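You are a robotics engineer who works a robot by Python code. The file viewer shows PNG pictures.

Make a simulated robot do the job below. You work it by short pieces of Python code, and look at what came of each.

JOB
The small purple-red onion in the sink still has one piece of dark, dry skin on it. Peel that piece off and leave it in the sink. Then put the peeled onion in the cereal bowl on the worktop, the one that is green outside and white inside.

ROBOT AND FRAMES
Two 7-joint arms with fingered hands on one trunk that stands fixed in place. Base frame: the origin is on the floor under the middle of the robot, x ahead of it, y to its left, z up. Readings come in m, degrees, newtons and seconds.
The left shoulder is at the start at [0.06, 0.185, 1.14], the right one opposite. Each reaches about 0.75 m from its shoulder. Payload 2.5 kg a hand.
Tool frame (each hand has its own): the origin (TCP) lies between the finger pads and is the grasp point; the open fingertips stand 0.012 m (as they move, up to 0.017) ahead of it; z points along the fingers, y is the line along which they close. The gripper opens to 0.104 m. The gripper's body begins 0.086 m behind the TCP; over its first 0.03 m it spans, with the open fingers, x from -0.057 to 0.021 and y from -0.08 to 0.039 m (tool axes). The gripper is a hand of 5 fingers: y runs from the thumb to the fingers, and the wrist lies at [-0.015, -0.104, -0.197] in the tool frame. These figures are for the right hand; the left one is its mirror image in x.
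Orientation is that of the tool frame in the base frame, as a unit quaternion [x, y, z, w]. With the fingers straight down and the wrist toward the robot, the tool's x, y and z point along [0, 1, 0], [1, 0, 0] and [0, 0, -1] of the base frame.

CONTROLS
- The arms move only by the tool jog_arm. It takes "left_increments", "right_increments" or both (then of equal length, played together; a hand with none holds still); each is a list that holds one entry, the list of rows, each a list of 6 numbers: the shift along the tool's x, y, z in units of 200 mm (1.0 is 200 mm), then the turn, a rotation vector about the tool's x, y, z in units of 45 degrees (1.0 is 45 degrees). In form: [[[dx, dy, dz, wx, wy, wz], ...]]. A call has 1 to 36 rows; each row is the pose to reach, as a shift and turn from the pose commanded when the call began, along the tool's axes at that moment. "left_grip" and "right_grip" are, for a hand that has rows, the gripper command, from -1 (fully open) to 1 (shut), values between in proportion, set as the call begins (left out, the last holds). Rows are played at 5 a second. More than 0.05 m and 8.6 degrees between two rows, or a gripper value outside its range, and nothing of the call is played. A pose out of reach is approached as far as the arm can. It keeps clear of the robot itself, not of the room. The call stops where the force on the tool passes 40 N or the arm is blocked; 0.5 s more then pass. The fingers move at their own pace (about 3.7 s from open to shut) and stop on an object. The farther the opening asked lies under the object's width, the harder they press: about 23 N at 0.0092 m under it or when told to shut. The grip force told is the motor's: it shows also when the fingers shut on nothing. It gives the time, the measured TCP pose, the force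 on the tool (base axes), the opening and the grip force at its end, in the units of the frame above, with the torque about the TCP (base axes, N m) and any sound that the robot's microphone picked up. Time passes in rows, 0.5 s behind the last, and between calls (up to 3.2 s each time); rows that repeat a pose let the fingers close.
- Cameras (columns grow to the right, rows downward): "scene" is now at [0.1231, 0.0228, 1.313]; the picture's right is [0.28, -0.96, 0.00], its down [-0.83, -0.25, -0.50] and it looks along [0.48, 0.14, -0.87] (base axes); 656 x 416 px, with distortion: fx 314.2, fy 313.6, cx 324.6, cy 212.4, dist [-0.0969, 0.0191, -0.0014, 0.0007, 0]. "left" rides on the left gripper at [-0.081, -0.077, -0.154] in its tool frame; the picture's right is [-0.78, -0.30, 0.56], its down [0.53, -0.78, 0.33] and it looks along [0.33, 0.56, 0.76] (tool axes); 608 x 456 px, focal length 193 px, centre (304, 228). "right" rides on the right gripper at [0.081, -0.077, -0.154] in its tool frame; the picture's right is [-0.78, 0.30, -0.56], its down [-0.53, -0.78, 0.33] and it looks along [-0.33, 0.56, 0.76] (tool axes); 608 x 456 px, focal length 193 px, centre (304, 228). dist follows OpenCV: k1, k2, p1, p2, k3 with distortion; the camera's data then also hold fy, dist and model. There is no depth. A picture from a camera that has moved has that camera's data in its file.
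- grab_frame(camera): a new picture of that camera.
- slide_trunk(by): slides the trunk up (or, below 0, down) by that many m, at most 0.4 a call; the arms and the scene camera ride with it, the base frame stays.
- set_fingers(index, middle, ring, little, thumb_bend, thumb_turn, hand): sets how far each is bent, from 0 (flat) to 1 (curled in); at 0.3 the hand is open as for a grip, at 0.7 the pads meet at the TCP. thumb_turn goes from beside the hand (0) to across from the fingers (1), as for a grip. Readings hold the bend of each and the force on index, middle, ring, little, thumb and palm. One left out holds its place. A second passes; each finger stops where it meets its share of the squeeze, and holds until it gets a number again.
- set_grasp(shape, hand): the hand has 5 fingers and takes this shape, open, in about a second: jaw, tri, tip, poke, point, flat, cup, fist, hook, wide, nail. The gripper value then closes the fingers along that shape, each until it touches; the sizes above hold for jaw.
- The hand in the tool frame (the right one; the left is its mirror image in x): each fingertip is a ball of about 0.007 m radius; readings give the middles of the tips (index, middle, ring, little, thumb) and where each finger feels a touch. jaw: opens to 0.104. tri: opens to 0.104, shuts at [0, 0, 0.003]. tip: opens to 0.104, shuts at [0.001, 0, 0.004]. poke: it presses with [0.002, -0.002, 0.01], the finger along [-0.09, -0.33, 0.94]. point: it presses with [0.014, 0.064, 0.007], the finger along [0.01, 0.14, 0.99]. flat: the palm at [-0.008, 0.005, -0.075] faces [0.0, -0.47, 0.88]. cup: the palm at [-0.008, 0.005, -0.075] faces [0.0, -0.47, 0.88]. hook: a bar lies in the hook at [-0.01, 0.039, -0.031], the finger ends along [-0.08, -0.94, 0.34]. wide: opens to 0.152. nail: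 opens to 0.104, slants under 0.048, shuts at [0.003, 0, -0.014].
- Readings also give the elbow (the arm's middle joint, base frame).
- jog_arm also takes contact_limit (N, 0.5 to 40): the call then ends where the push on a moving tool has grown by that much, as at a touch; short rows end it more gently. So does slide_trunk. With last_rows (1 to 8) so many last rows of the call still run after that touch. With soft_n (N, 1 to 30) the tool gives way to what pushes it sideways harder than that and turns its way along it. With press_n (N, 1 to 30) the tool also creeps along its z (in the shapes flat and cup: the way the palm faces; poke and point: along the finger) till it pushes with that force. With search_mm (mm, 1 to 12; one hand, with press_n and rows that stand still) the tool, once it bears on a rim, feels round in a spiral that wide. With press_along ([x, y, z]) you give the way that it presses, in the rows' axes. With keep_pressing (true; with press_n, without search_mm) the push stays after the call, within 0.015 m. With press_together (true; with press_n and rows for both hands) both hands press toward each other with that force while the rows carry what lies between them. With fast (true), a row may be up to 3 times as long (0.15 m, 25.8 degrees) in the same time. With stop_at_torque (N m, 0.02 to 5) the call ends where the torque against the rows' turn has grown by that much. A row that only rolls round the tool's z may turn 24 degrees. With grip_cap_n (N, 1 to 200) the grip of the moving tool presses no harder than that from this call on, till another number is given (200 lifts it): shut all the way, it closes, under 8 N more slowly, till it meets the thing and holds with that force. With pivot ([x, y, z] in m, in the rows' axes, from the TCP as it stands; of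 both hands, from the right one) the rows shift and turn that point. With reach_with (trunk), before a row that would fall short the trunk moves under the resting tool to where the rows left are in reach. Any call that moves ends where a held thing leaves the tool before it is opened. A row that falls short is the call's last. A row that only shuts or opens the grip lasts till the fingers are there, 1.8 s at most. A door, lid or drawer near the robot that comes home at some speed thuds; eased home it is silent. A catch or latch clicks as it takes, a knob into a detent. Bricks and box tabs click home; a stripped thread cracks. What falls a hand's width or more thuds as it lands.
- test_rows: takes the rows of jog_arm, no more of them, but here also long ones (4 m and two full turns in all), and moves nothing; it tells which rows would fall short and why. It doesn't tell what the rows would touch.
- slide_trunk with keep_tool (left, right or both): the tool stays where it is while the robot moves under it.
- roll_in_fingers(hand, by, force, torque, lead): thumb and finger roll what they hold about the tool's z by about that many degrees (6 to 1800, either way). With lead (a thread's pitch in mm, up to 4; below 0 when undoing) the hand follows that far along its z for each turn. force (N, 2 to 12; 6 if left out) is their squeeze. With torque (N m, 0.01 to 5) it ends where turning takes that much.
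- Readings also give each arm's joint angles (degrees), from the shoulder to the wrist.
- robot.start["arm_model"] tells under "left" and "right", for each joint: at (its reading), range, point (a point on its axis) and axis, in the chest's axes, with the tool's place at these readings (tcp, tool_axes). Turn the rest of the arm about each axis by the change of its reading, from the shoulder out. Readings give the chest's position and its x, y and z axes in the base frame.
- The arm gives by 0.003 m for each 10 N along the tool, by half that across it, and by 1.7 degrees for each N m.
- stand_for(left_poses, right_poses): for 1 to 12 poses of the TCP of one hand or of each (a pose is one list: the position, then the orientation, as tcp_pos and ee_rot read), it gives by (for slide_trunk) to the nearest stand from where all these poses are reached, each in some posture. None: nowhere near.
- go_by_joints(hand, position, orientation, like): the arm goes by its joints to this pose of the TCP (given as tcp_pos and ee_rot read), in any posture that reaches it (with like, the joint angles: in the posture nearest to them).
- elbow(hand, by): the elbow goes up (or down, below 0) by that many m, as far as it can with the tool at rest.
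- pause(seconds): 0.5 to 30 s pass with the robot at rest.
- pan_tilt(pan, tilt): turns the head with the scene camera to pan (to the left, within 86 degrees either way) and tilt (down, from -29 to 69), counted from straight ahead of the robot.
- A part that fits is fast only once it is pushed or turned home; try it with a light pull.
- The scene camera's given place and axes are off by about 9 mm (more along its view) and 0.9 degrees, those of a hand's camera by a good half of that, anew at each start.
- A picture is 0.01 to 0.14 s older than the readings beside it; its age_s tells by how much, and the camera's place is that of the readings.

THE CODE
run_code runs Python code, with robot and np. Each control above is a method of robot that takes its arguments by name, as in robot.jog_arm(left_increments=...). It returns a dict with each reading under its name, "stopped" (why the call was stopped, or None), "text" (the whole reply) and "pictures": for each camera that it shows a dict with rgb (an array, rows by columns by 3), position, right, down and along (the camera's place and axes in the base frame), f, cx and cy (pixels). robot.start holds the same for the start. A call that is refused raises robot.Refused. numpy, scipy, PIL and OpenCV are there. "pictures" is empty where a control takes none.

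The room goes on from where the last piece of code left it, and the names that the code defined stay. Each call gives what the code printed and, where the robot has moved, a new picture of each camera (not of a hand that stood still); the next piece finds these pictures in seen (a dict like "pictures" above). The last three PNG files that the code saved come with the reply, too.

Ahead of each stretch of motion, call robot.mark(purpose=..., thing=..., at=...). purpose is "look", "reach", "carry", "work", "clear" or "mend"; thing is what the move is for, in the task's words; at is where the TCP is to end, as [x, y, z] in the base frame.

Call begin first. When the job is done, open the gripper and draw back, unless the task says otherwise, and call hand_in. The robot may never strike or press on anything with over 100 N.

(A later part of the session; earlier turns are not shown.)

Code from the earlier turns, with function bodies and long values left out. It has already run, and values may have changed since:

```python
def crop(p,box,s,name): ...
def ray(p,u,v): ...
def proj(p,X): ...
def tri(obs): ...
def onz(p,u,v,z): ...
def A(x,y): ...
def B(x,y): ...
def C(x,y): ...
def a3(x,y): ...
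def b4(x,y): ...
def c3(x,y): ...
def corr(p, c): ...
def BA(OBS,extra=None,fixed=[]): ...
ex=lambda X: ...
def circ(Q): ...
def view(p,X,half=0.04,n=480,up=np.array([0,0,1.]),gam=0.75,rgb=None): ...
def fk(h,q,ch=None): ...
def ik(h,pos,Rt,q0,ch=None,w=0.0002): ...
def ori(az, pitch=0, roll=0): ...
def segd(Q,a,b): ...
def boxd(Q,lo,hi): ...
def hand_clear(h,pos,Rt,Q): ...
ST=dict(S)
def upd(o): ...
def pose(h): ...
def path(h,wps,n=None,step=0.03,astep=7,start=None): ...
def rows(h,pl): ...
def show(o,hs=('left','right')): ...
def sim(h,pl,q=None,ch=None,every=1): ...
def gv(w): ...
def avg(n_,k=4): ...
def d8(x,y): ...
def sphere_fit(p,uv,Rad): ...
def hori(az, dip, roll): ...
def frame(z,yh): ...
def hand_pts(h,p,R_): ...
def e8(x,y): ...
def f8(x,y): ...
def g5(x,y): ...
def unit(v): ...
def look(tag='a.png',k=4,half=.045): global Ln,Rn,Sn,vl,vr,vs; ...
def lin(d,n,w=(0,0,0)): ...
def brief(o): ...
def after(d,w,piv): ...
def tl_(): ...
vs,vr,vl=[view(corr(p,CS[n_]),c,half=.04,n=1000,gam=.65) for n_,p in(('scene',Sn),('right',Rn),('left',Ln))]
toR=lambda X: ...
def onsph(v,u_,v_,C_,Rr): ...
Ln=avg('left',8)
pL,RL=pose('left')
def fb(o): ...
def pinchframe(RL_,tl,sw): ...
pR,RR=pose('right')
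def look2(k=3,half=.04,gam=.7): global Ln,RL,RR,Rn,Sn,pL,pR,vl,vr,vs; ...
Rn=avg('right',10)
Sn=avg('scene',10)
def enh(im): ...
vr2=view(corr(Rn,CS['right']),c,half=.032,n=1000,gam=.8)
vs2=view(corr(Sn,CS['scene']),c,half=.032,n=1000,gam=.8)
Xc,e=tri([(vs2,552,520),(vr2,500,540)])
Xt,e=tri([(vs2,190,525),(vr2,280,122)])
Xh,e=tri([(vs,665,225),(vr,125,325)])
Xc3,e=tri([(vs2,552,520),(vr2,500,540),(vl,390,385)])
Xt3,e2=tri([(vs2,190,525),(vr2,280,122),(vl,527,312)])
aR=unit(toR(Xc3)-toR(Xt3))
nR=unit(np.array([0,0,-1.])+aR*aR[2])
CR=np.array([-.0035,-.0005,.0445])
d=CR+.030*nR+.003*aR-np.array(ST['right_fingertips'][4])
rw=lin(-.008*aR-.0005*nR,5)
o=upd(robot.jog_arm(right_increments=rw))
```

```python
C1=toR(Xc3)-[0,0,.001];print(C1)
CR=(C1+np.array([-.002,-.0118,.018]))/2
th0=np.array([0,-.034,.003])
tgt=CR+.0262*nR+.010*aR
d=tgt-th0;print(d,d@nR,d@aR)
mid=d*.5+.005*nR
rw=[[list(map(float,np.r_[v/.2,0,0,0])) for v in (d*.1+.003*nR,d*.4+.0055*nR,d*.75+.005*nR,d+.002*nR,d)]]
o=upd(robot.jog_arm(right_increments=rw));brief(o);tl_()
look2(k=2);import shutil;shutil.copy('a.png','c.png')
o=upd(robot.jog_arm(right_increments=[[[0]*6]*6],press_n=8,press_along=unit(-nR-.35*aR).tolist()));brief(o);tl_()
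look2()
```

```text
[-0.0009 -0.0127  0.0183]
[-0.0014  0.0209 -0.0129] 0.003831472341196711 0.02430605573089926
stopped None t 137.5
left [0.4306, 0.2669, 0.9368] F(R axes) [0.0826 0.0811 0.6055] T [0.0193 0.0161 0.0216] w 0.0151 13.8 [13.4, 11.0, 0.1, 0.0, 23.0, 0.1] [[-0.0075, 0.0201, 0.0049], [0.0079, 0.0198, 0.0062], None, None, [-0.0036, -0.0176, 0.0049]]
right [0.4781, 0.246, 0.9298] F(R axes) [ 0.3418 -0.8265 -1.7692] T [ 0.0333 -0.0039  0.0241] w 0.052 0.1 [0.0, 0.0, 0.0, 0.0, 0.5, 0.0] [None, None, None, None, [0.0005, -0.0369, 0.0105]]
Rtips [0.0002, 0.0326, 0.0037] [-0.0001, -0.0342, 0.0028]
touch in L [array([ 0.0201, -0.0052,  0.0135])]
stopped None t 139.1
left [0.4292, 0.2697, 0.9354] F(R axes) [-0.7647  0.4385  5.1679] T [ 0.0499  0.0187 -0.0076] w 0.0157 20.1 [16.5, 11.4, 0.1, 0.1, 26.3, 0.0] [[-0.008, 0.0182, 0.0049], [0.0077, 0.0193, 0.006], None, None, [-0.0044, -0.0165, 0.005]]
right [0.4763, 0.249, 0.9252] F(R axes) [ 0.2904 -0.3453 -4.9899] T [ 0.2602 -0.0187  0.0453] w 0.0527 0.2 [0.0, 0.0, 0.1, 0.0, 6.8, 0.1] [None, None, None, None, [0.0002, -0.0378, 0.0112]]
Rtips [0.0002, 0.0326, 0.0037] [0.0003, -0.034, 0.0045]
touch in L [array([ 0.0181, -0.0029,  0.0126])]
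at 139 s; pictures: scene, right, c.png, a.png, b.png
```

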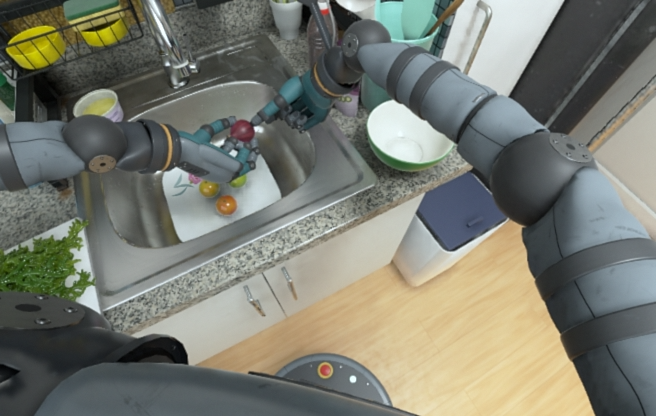

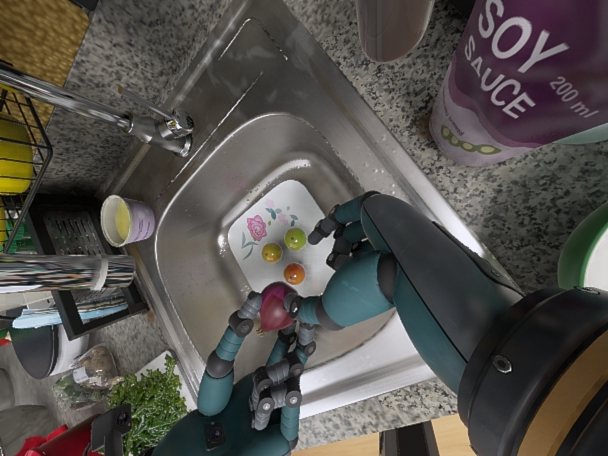

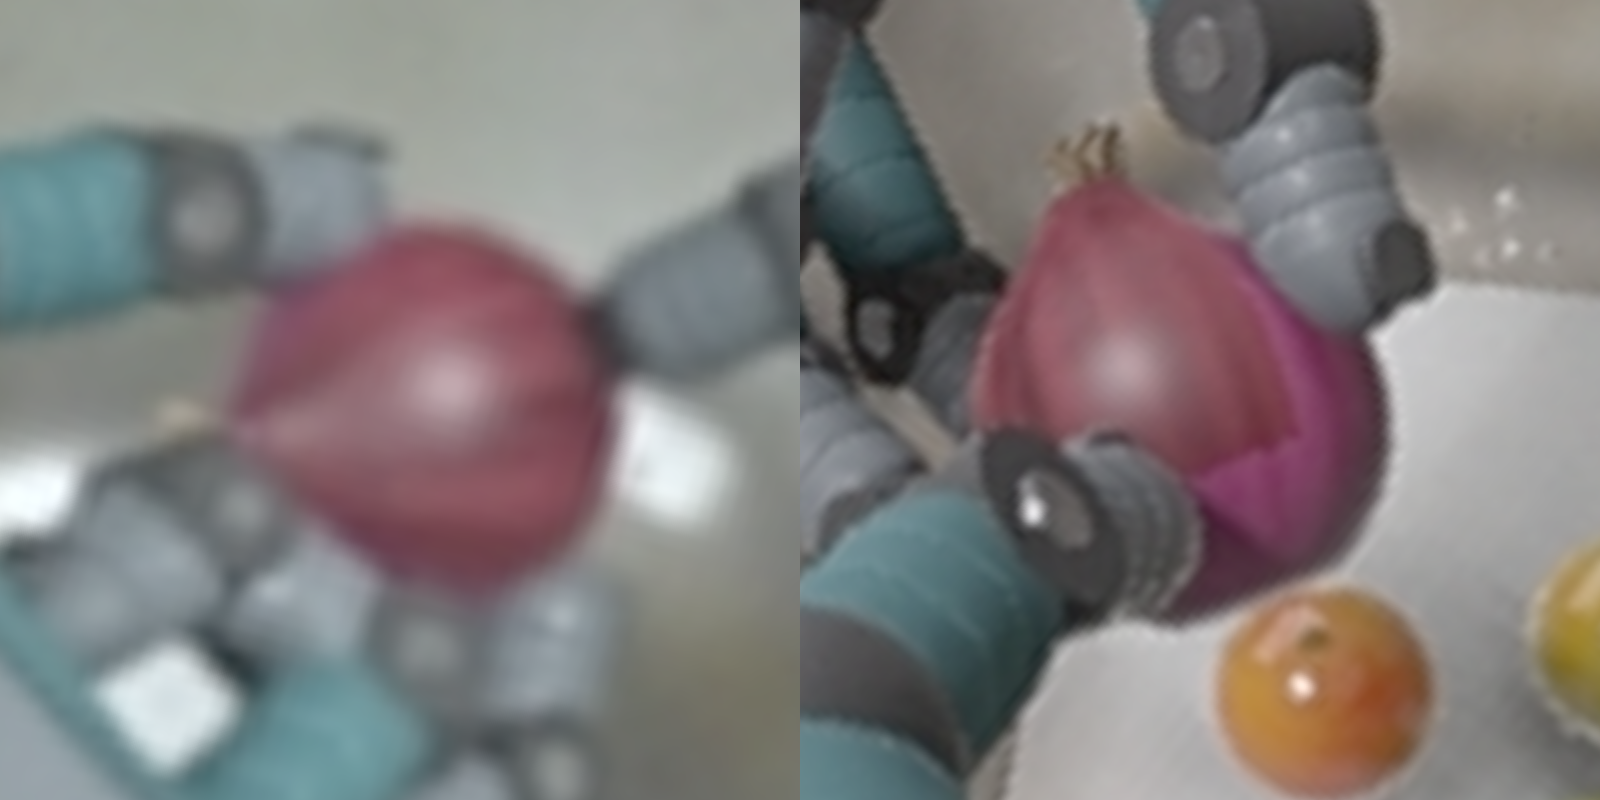

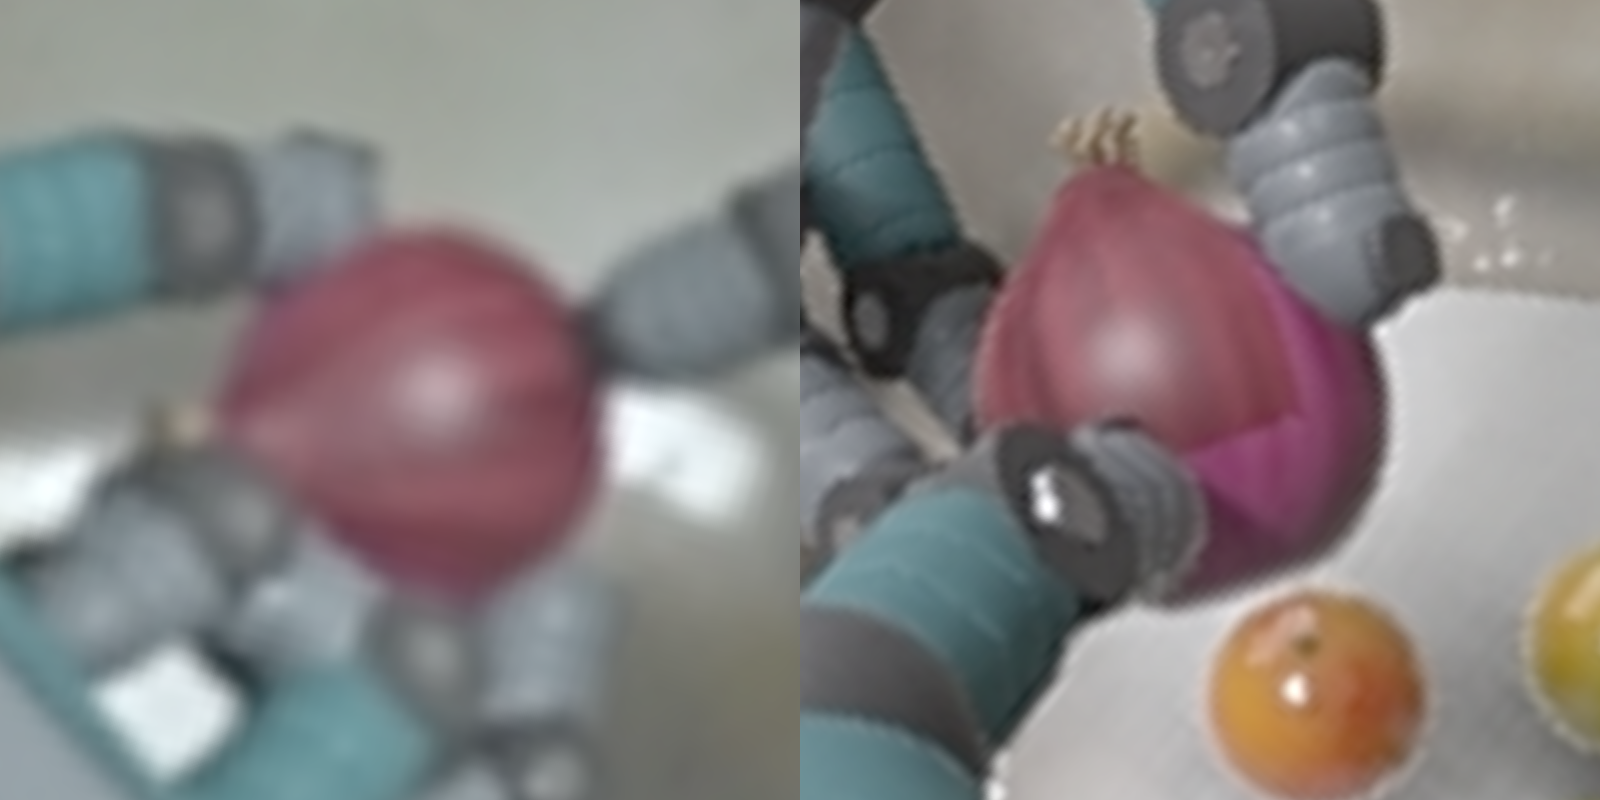

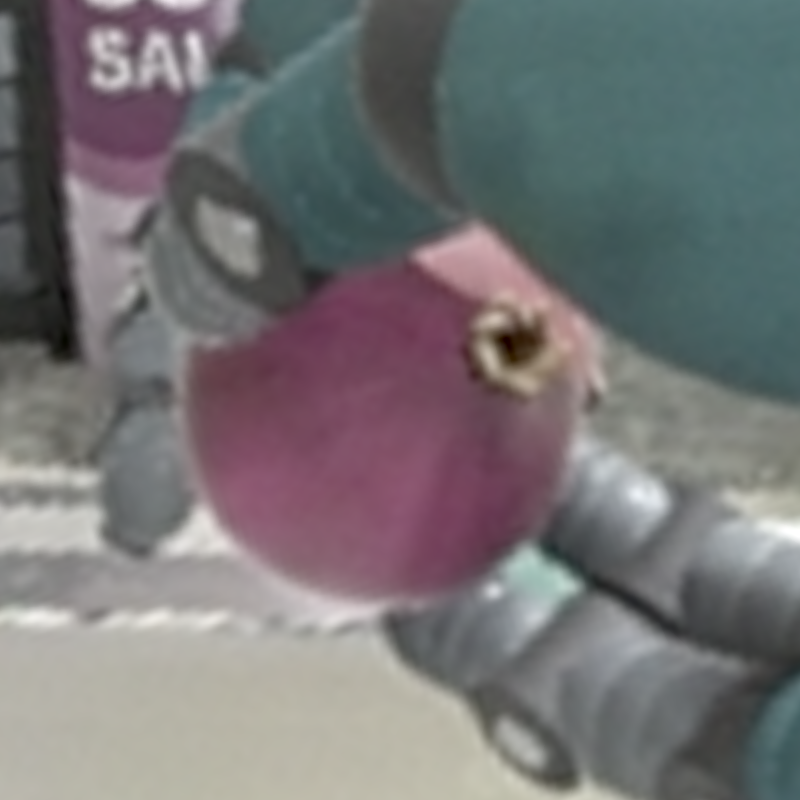

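```python
rw=lin(-.006*aR,6);rw[0]+=[rw[0][-1]]
o=upd(robot.jog_arm(right_increments=rw,press_n=6,press_along=(-nR).tolist()));brief(o);tl_()
look2()
```

```text
stopped None t 141.0
left [0.4289, 0.2688, 0.9352] F(R axes) [-0.6932 -2.1564  8.4817] T [-0.0487 -0.0116  0.0198] w 0.0157 20.2 [16.4, 12.9, 0.0, 0.0, 28.7, 0.0] [[-0.0089, 0.0187, 0.0054], [0.0084, 0.0188, 0.0055], None, None, [-0.0031, -0.0168, 0.0054]]
right [0.4718, 0.247, 0.9294] F(R axes) [ 0.1982  1.5412 -8.6444] T [0.2745 0.0115 0.0002] w 0.0508 0.0 [0.1, 0.0, 0.0, 0.0, 7.9, 0.1] [None, None, None, None, [-0.0001, -0.0361, 0.0113]]
Rtips [0.0002, 0.0326, 0.0037] [0.0004, -0.0318, 0.0022]
touch in L [array([ 0.0206, -0.0038,  0.009 ])]
at 141 s; pictures: scene, right, a.png, b.png
```

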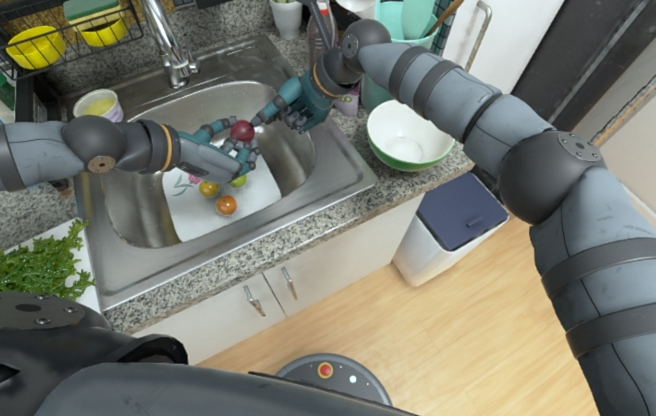

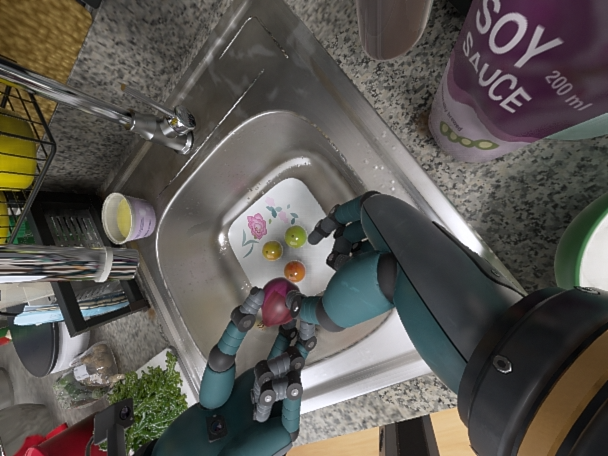

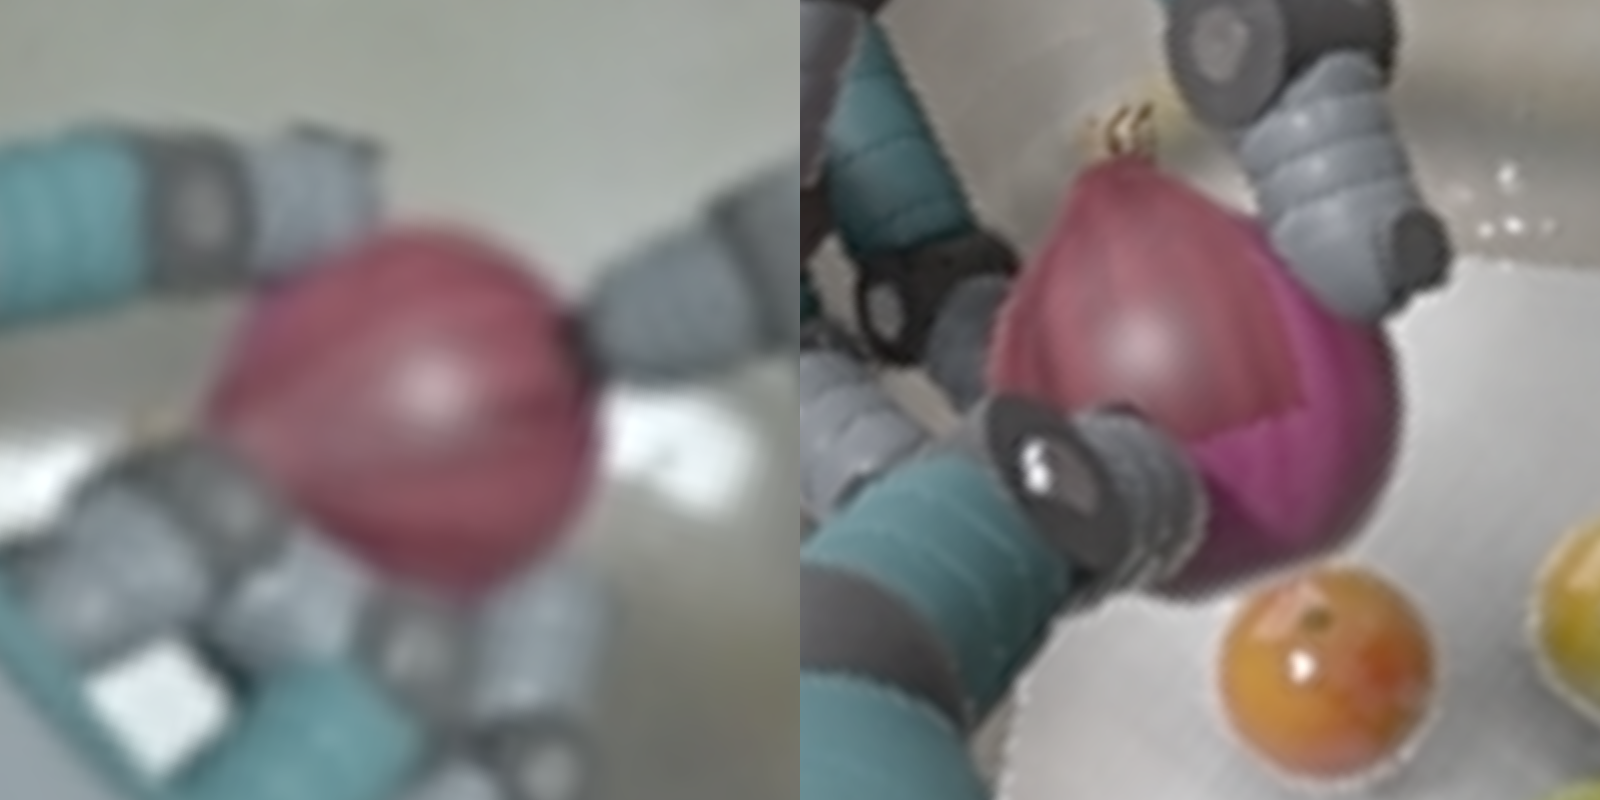

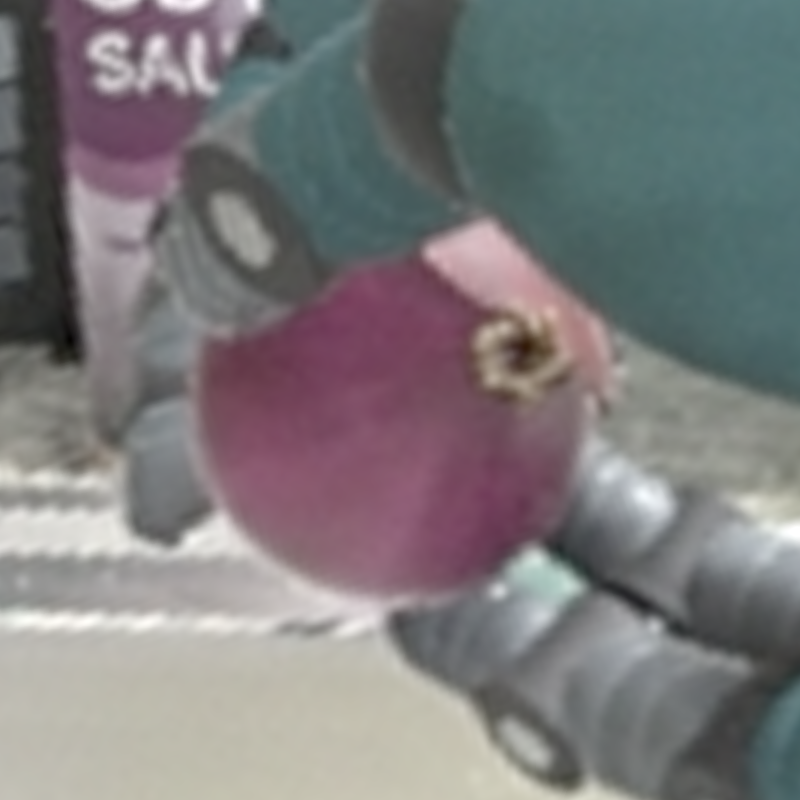

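```python
rw=lin(-.005*aR,6);rw[0]+=[rw[0][-1]]
o=upd(robot.jog_arm(right_increments=rw,press_n=6,press_along=(-nR).tolist()));brief(o);tl_()
look2()
```

```text
stopped None t 142.7
left [0.4295, 0.2712, 0.934] F(R axes) [0.6914 0.1094 7.49  ] T [-0.0366  0.0037 -0.0071] w 0.0156 19.7 [16.1, 13.2, 0.0, 0.0, 28.6, 0.0] [[-0.0078, 0.0195, 0.0044], [0.0085, 0.0187, 0.0059], None, None, [-0.0017, -0.0168, 0.0055]]
right [0.4673, 0.2501, 0.932] F(R axes) [-0.7149 -0.7468 -6.855 ] T [ 0.245  -0.0059 -0.0111] w 0.0531 0.2 [0.1, 0.0, 0.0, 0.1, 6.8, 0.0] [None, None, None, None, [-0.0006, -0.0341, 0.0101]]
Rtips [0.0002, 0.0326, 0.0037] [0.0002, -0.0341, 0.0036]
touch in L [array([ 0.0224, -0.0052,  0.0053])]
at 143 s; pictures: scene, right, a.png, b.png
```

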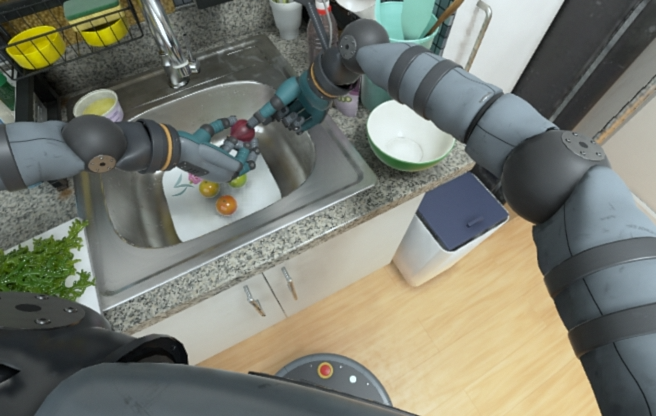

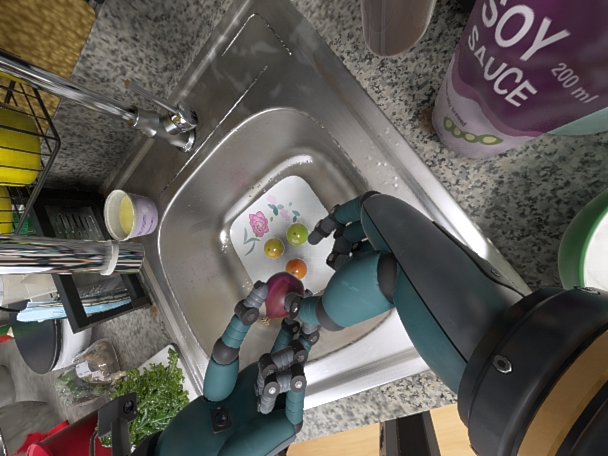

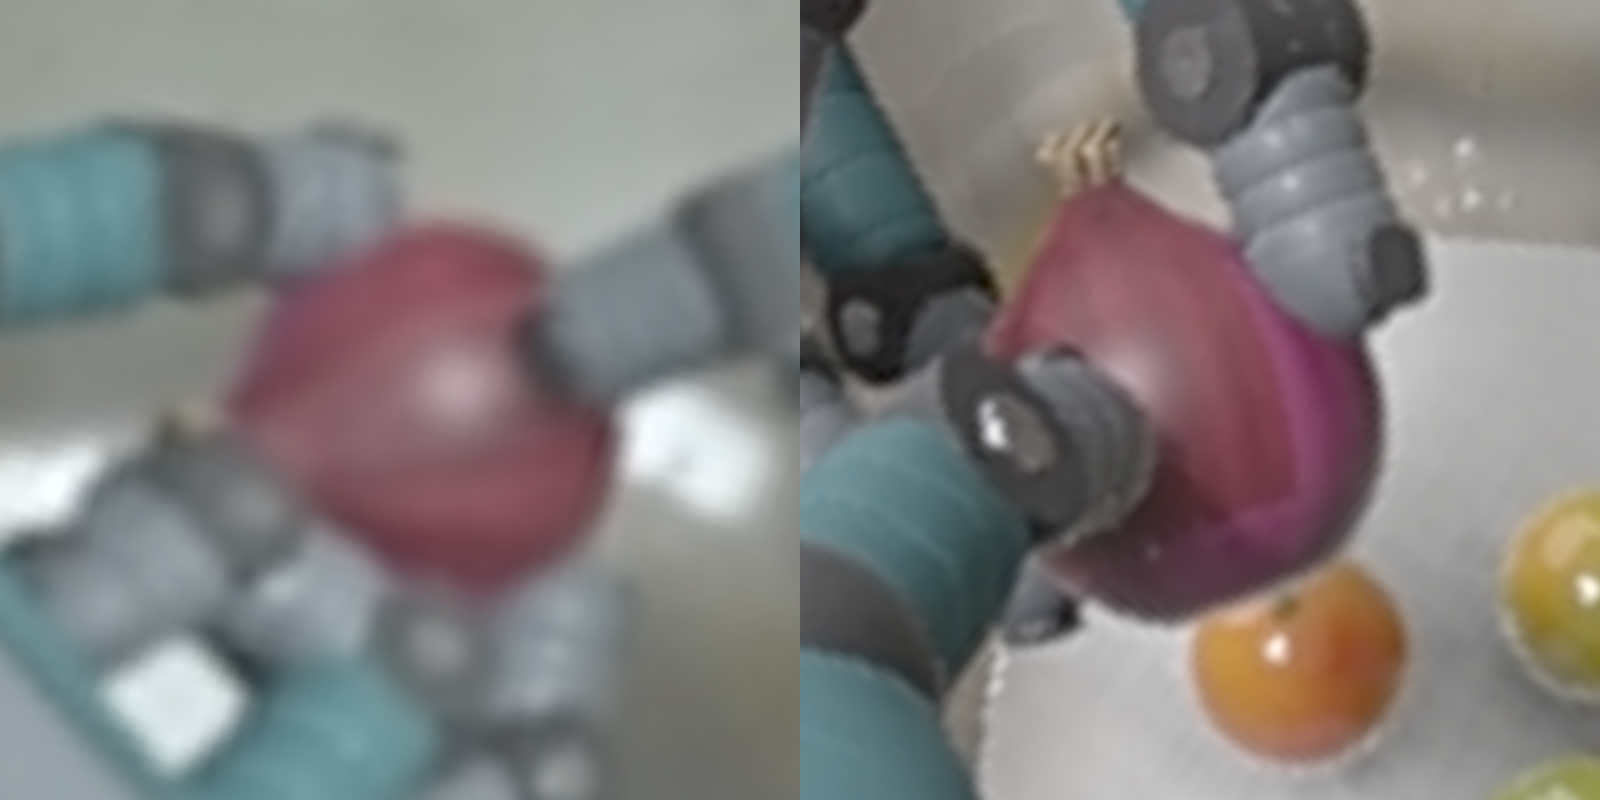

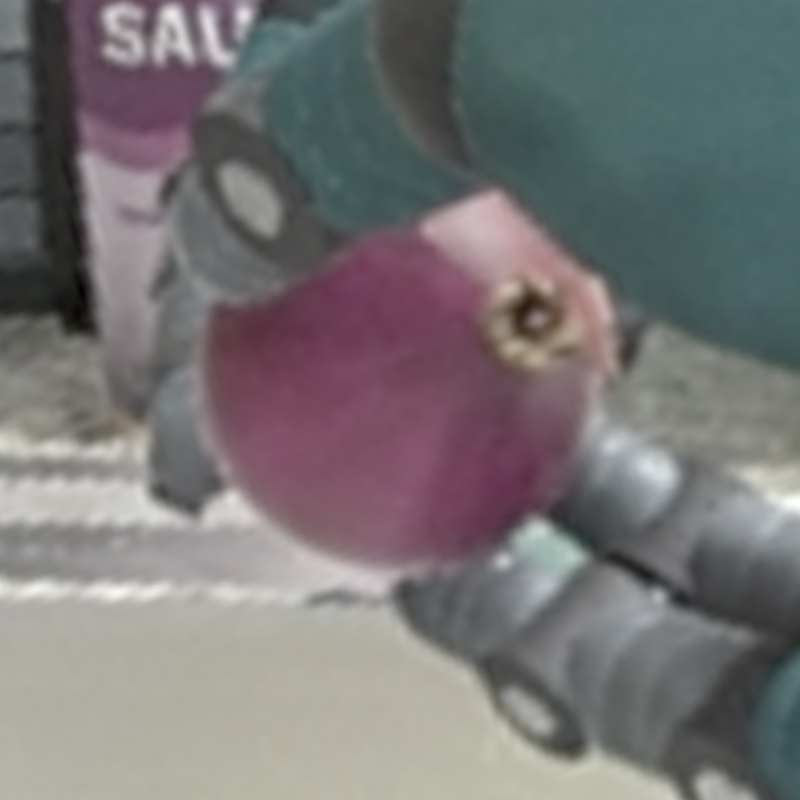

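```python
HIST={'t143':(Rn,Sn,Ln)}
robot.mark(purpose='work',thing='the dry skin: catch its lifted end at the tuft and peel it back',at=(pR+RR@(-.02*aR+.005*nR)).tolist())
def rws(vs_,w=None): return [[list(map(float,np.r_[np.array(v)/.2,0,0,0])) for v in vs_]]
o=upd(robot.jog_arm(right_increments=rws([.006*nR,.009*nR-.008*aR,.007*nR-.018*aR,.002*nR-.028*aR,-.003*nR-.033*aR])));brief(o)
look2();HIST['t145']=(Rn,Sn,Ln)
C1=toR(Xc3);th=np.array(ST['right_fingertips'][4])-C1;print('thumb r,a,b',th@nR,th@aR,th@np.cross(aR,nR))
```

```text
stopped None t 144.1
left [0.4301, 0.268, 0.9367] F(R axes) [-0.3621  0.0382  0.3427] T [-0.0036 -0.0004 -0.0242] w 0.0154 19.8 [14.8, 13.5, 0.0, 0.1, 27.4, 0.0] [[-0.008, 0.0191, 0.0056], [0.0078, 0.0209, 0.0069], None, None, [0.0003, -0.0155, 0.0045]]
right [0.4378, 0.2625, 0.9415] F(R axes) [ 0.587  -0.3714  0.1657] T [ 0.002   0.0143 -0.017 ] w 0.0518 0.0 [0.0, 0.1, 0.0, 0.0, 0.0, 0.1] None
Rtips [0.0002, 0.0326, 0.0037] [-0.0001, -0.0358, 0.0029]
thumb r,a,b 0.01724077941172236 -0.03524976658575174 0.002129064208813319
at 144 s; pictures: scene, right, a.png, b.png
```

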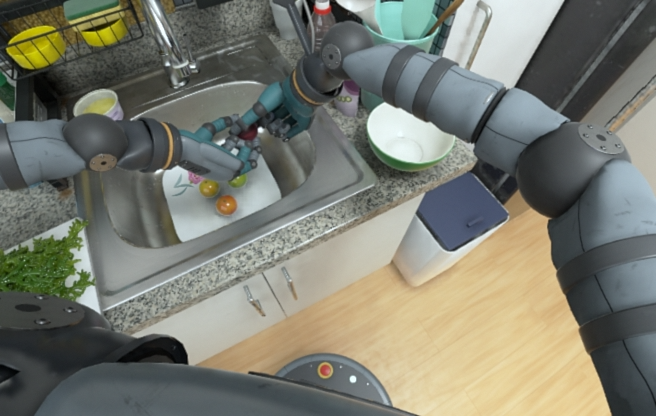

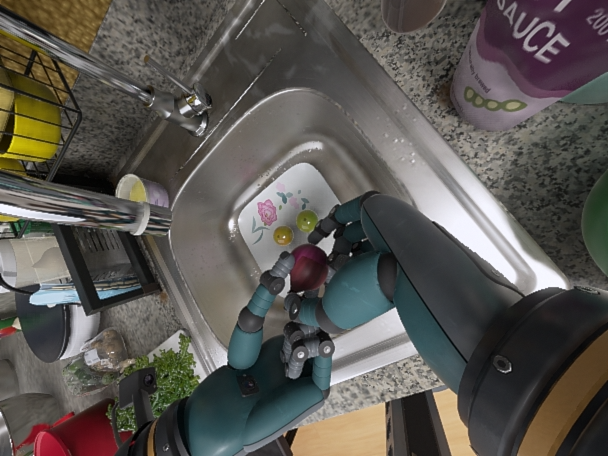

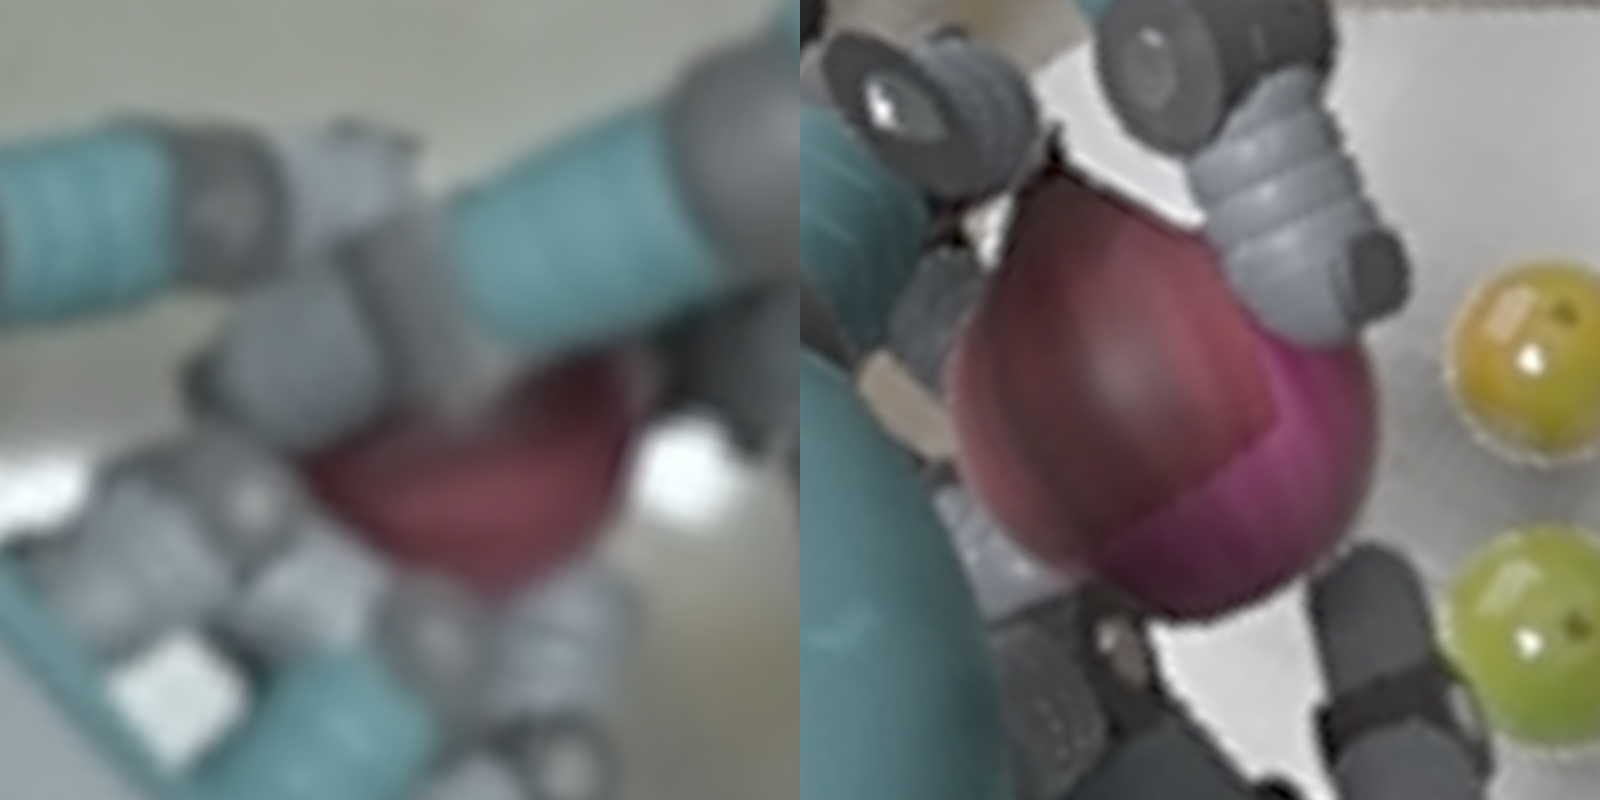

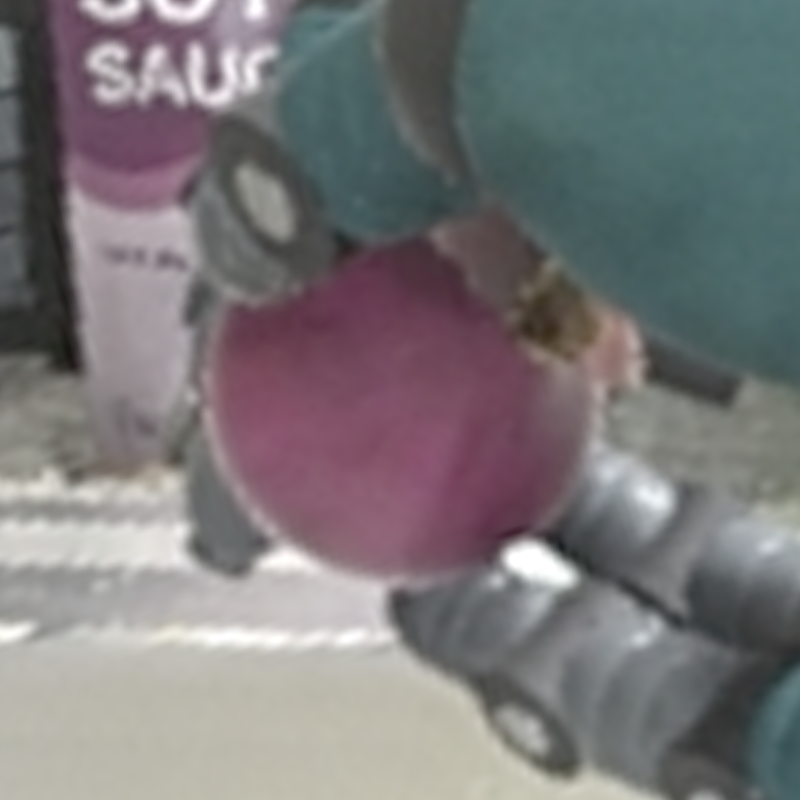

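```python
def st():
    C1=toR(pL+RL@OLm);th=np.array(ST['right_fingertips'][4])-C1;ix=np.array(ST['right_fingertips'][0])-C1;bR=np.cross(aR,nR)
    print('thumb r,a,b',np.round([th@nR,th@aR,th@bR],4),'index',np.round([ix@nR,ix@aR,ix@bR],4),[np.round([(t-C1)@nR,(t-C1)@aR,(t-C1)@bR],4) for t in (o.get('right_touch') or []) if t is not None])
OLm=RL.T@(Xc3-pL);print(OLm)
o=upd(robot.jog_arm(right_increments=lin(-.010*nR-.001*aR,5),contact_limit=2));brief(o)
look2();st()
```

```text
[ 0.0014 -0.0007  0.0076]
stopped None t 145.4
left [0.43, 0.2681, 0.9365] F(R axes) [-1.1736  1.3826  0.855 ] T [-0.0123 -0.0367 -0.0265] w 0.0149 20.0 [15.5, 13.2, 0.1, 0.0, 26.7, 0.0] [[-0.0067, 0.0203, 0.0054], [0.0079, 0.0195, 0.0067], None, None, [-0.0022, -0.017, 0.0047]]
right [0.4335, 0.2702, 0.9356] F(R axes) [ 0.1281 -0.2722 -0.0975] T [0.0138 0.0013 0.0144] w 0.0518 0.0 [0.0, 0.4, 0.0, 0.0, 0.0, 0.1] [None, [-0.0066, 0.0018, -0.0239], None, None, None]
Rtips [0.0002, 0.0326, 0.0037] [-0.0001, -0.0358, 0.0029]
thumb r,a,b [ 0.0073 -0.0382  0.002 ] index [-0.0196  0.0245 -0.0024] [array([0.0175, 0.0071, 0.0062])]
at 145 s; pictures: scene, right, a.png, b.png
```

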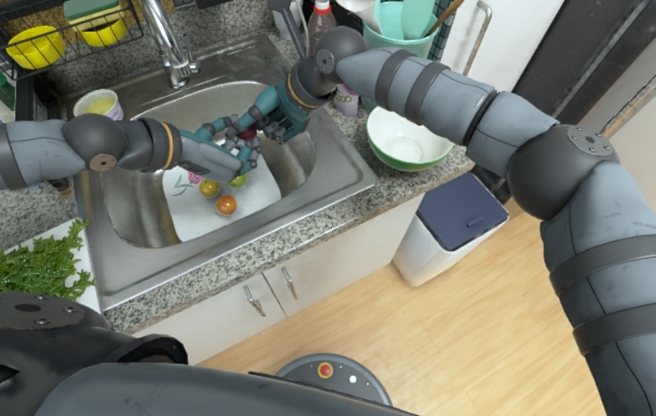

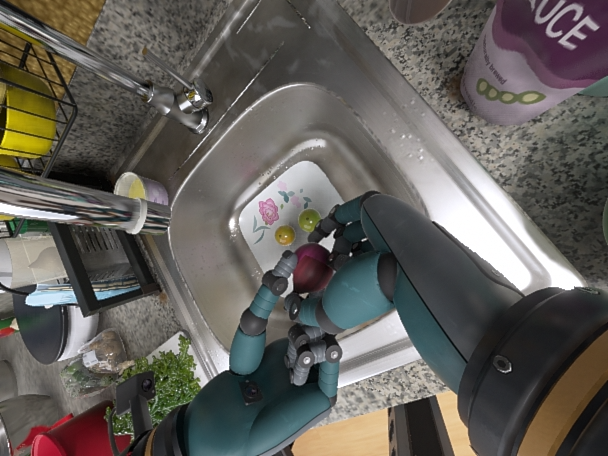

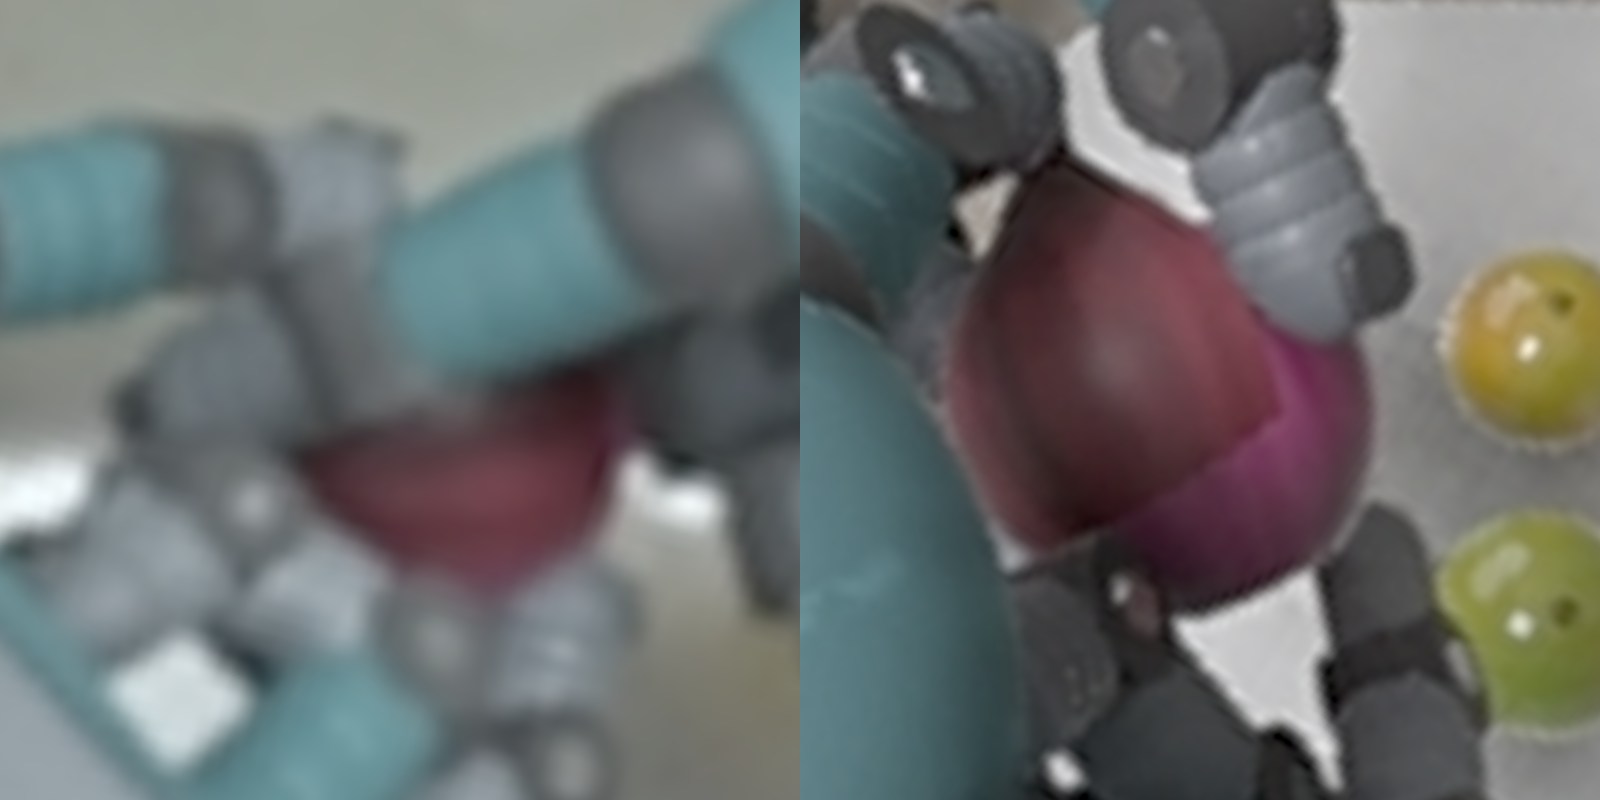

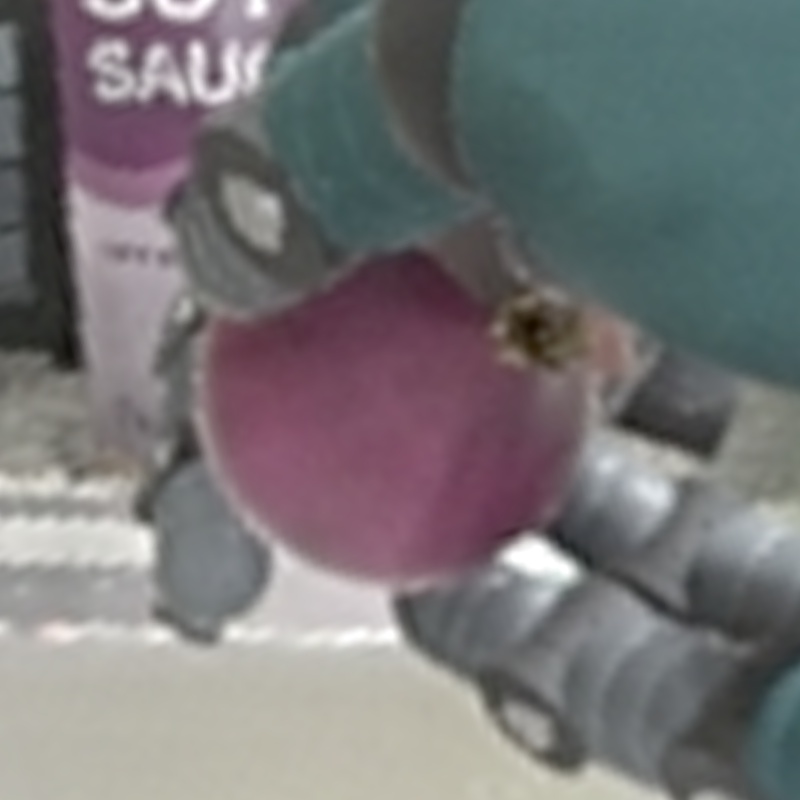

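```python
aW=RR@aR;nW=RR@nR
def axes():
    global aR,nR,pR,RR,pL,RL
    pR,RR=pose('right');pL,RL=pose('left');aR=RR.T@aW;nR=RR.T@nW
o=upd(robot.jog_arm(right_increments=lin(.0005*nR,4,(-7,0,0)),pivot=[-.0066,.0018,-.0239],contact_limit=2.5));brief(o);axes();st()
if max(o['right_finger forces'])<1.5:
    o=upd(robot.jog_arm(right_increments=lin(.003*aR+.001*nR,3),contact_limit=2));brief(o);axes();st()
look2()
```

```text
stopped None t 147.3
left [0.43, 0.2681, 0.9365] F(R axes) [ 0.9649 -0.2764  1.2816] T [ 0.033  -0.002  -0.0175] w 0.0148 19.6 [15.6, 13.0, 0.0, 0.1, 26.7, 0.0] [[-0.0064, 0.02, 0.0045], [0.0081, 0.0198, 0.0072], None, None, [-0.002, -0.0171, 0.006]]
right [0.4347, 0.2711, 0.9341] F(R axes) [-0.3548  0.5986 -1.7105] T [-0.0397 -0.0175 -0.0043] w 0.0524 0.2 [0.0, 1.2, 0.0, 0.0, 0.4, 0.0] [None, [-0.0087, 0.0026, -0.0246], None, None, [-0.0011, -0.027, 0.0035]]
Rtips [0.0002, 0.0326, 0.0037] [-0.0001, -0.0358, 0.0029]
thumb r,a,b [ 0.0017 -0.0378  0.0015] index [-0.0176  0.0277 -0.0028] [array([0.0175, 0.007 , 0.0081]), array([-0.0013, -0.0295,  0.0019])]
stopped None t 148.4
left [0.4302, 0.2679, 0.9366] F(R axes) [-0.6614  1.1325  0.7937] T [-0.031   0.0183  0.0022] w 0.0148 19.7 [15.7, 13.4, 0.0, 0.0, 26.3, 0.0] [[-0.007, 0.0195, 0.0048], [0.0082, 0.02, 0.0077], None, None, [-0.0021, -0.0166, 0.0048]]
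right [0.4391, 0.2695, 0.9343] F(R axes) [-0.0092 -1.9898  0.5007] T [ 0.0137 -0.0004  0.0146] w 0.0535 0.0 [0.0, 0.0, 0.1, 0.0, 1.2, 0.0] [None, None, None, None, [-0.0008, -0.0282, 0.0051]]
Rtips [0.0002, 0.0326, 0.0037] [-0.0001, -0.0358, 0.0029]
thumb r,a,b [ 0.0035 -0.0339  0.0003] index [-0.0159  0.0316 -0.0039] [array([-0.0007, -0.0272,  0.0006])]
at 148 s; pictures: scene, right, a.png, b.png
```

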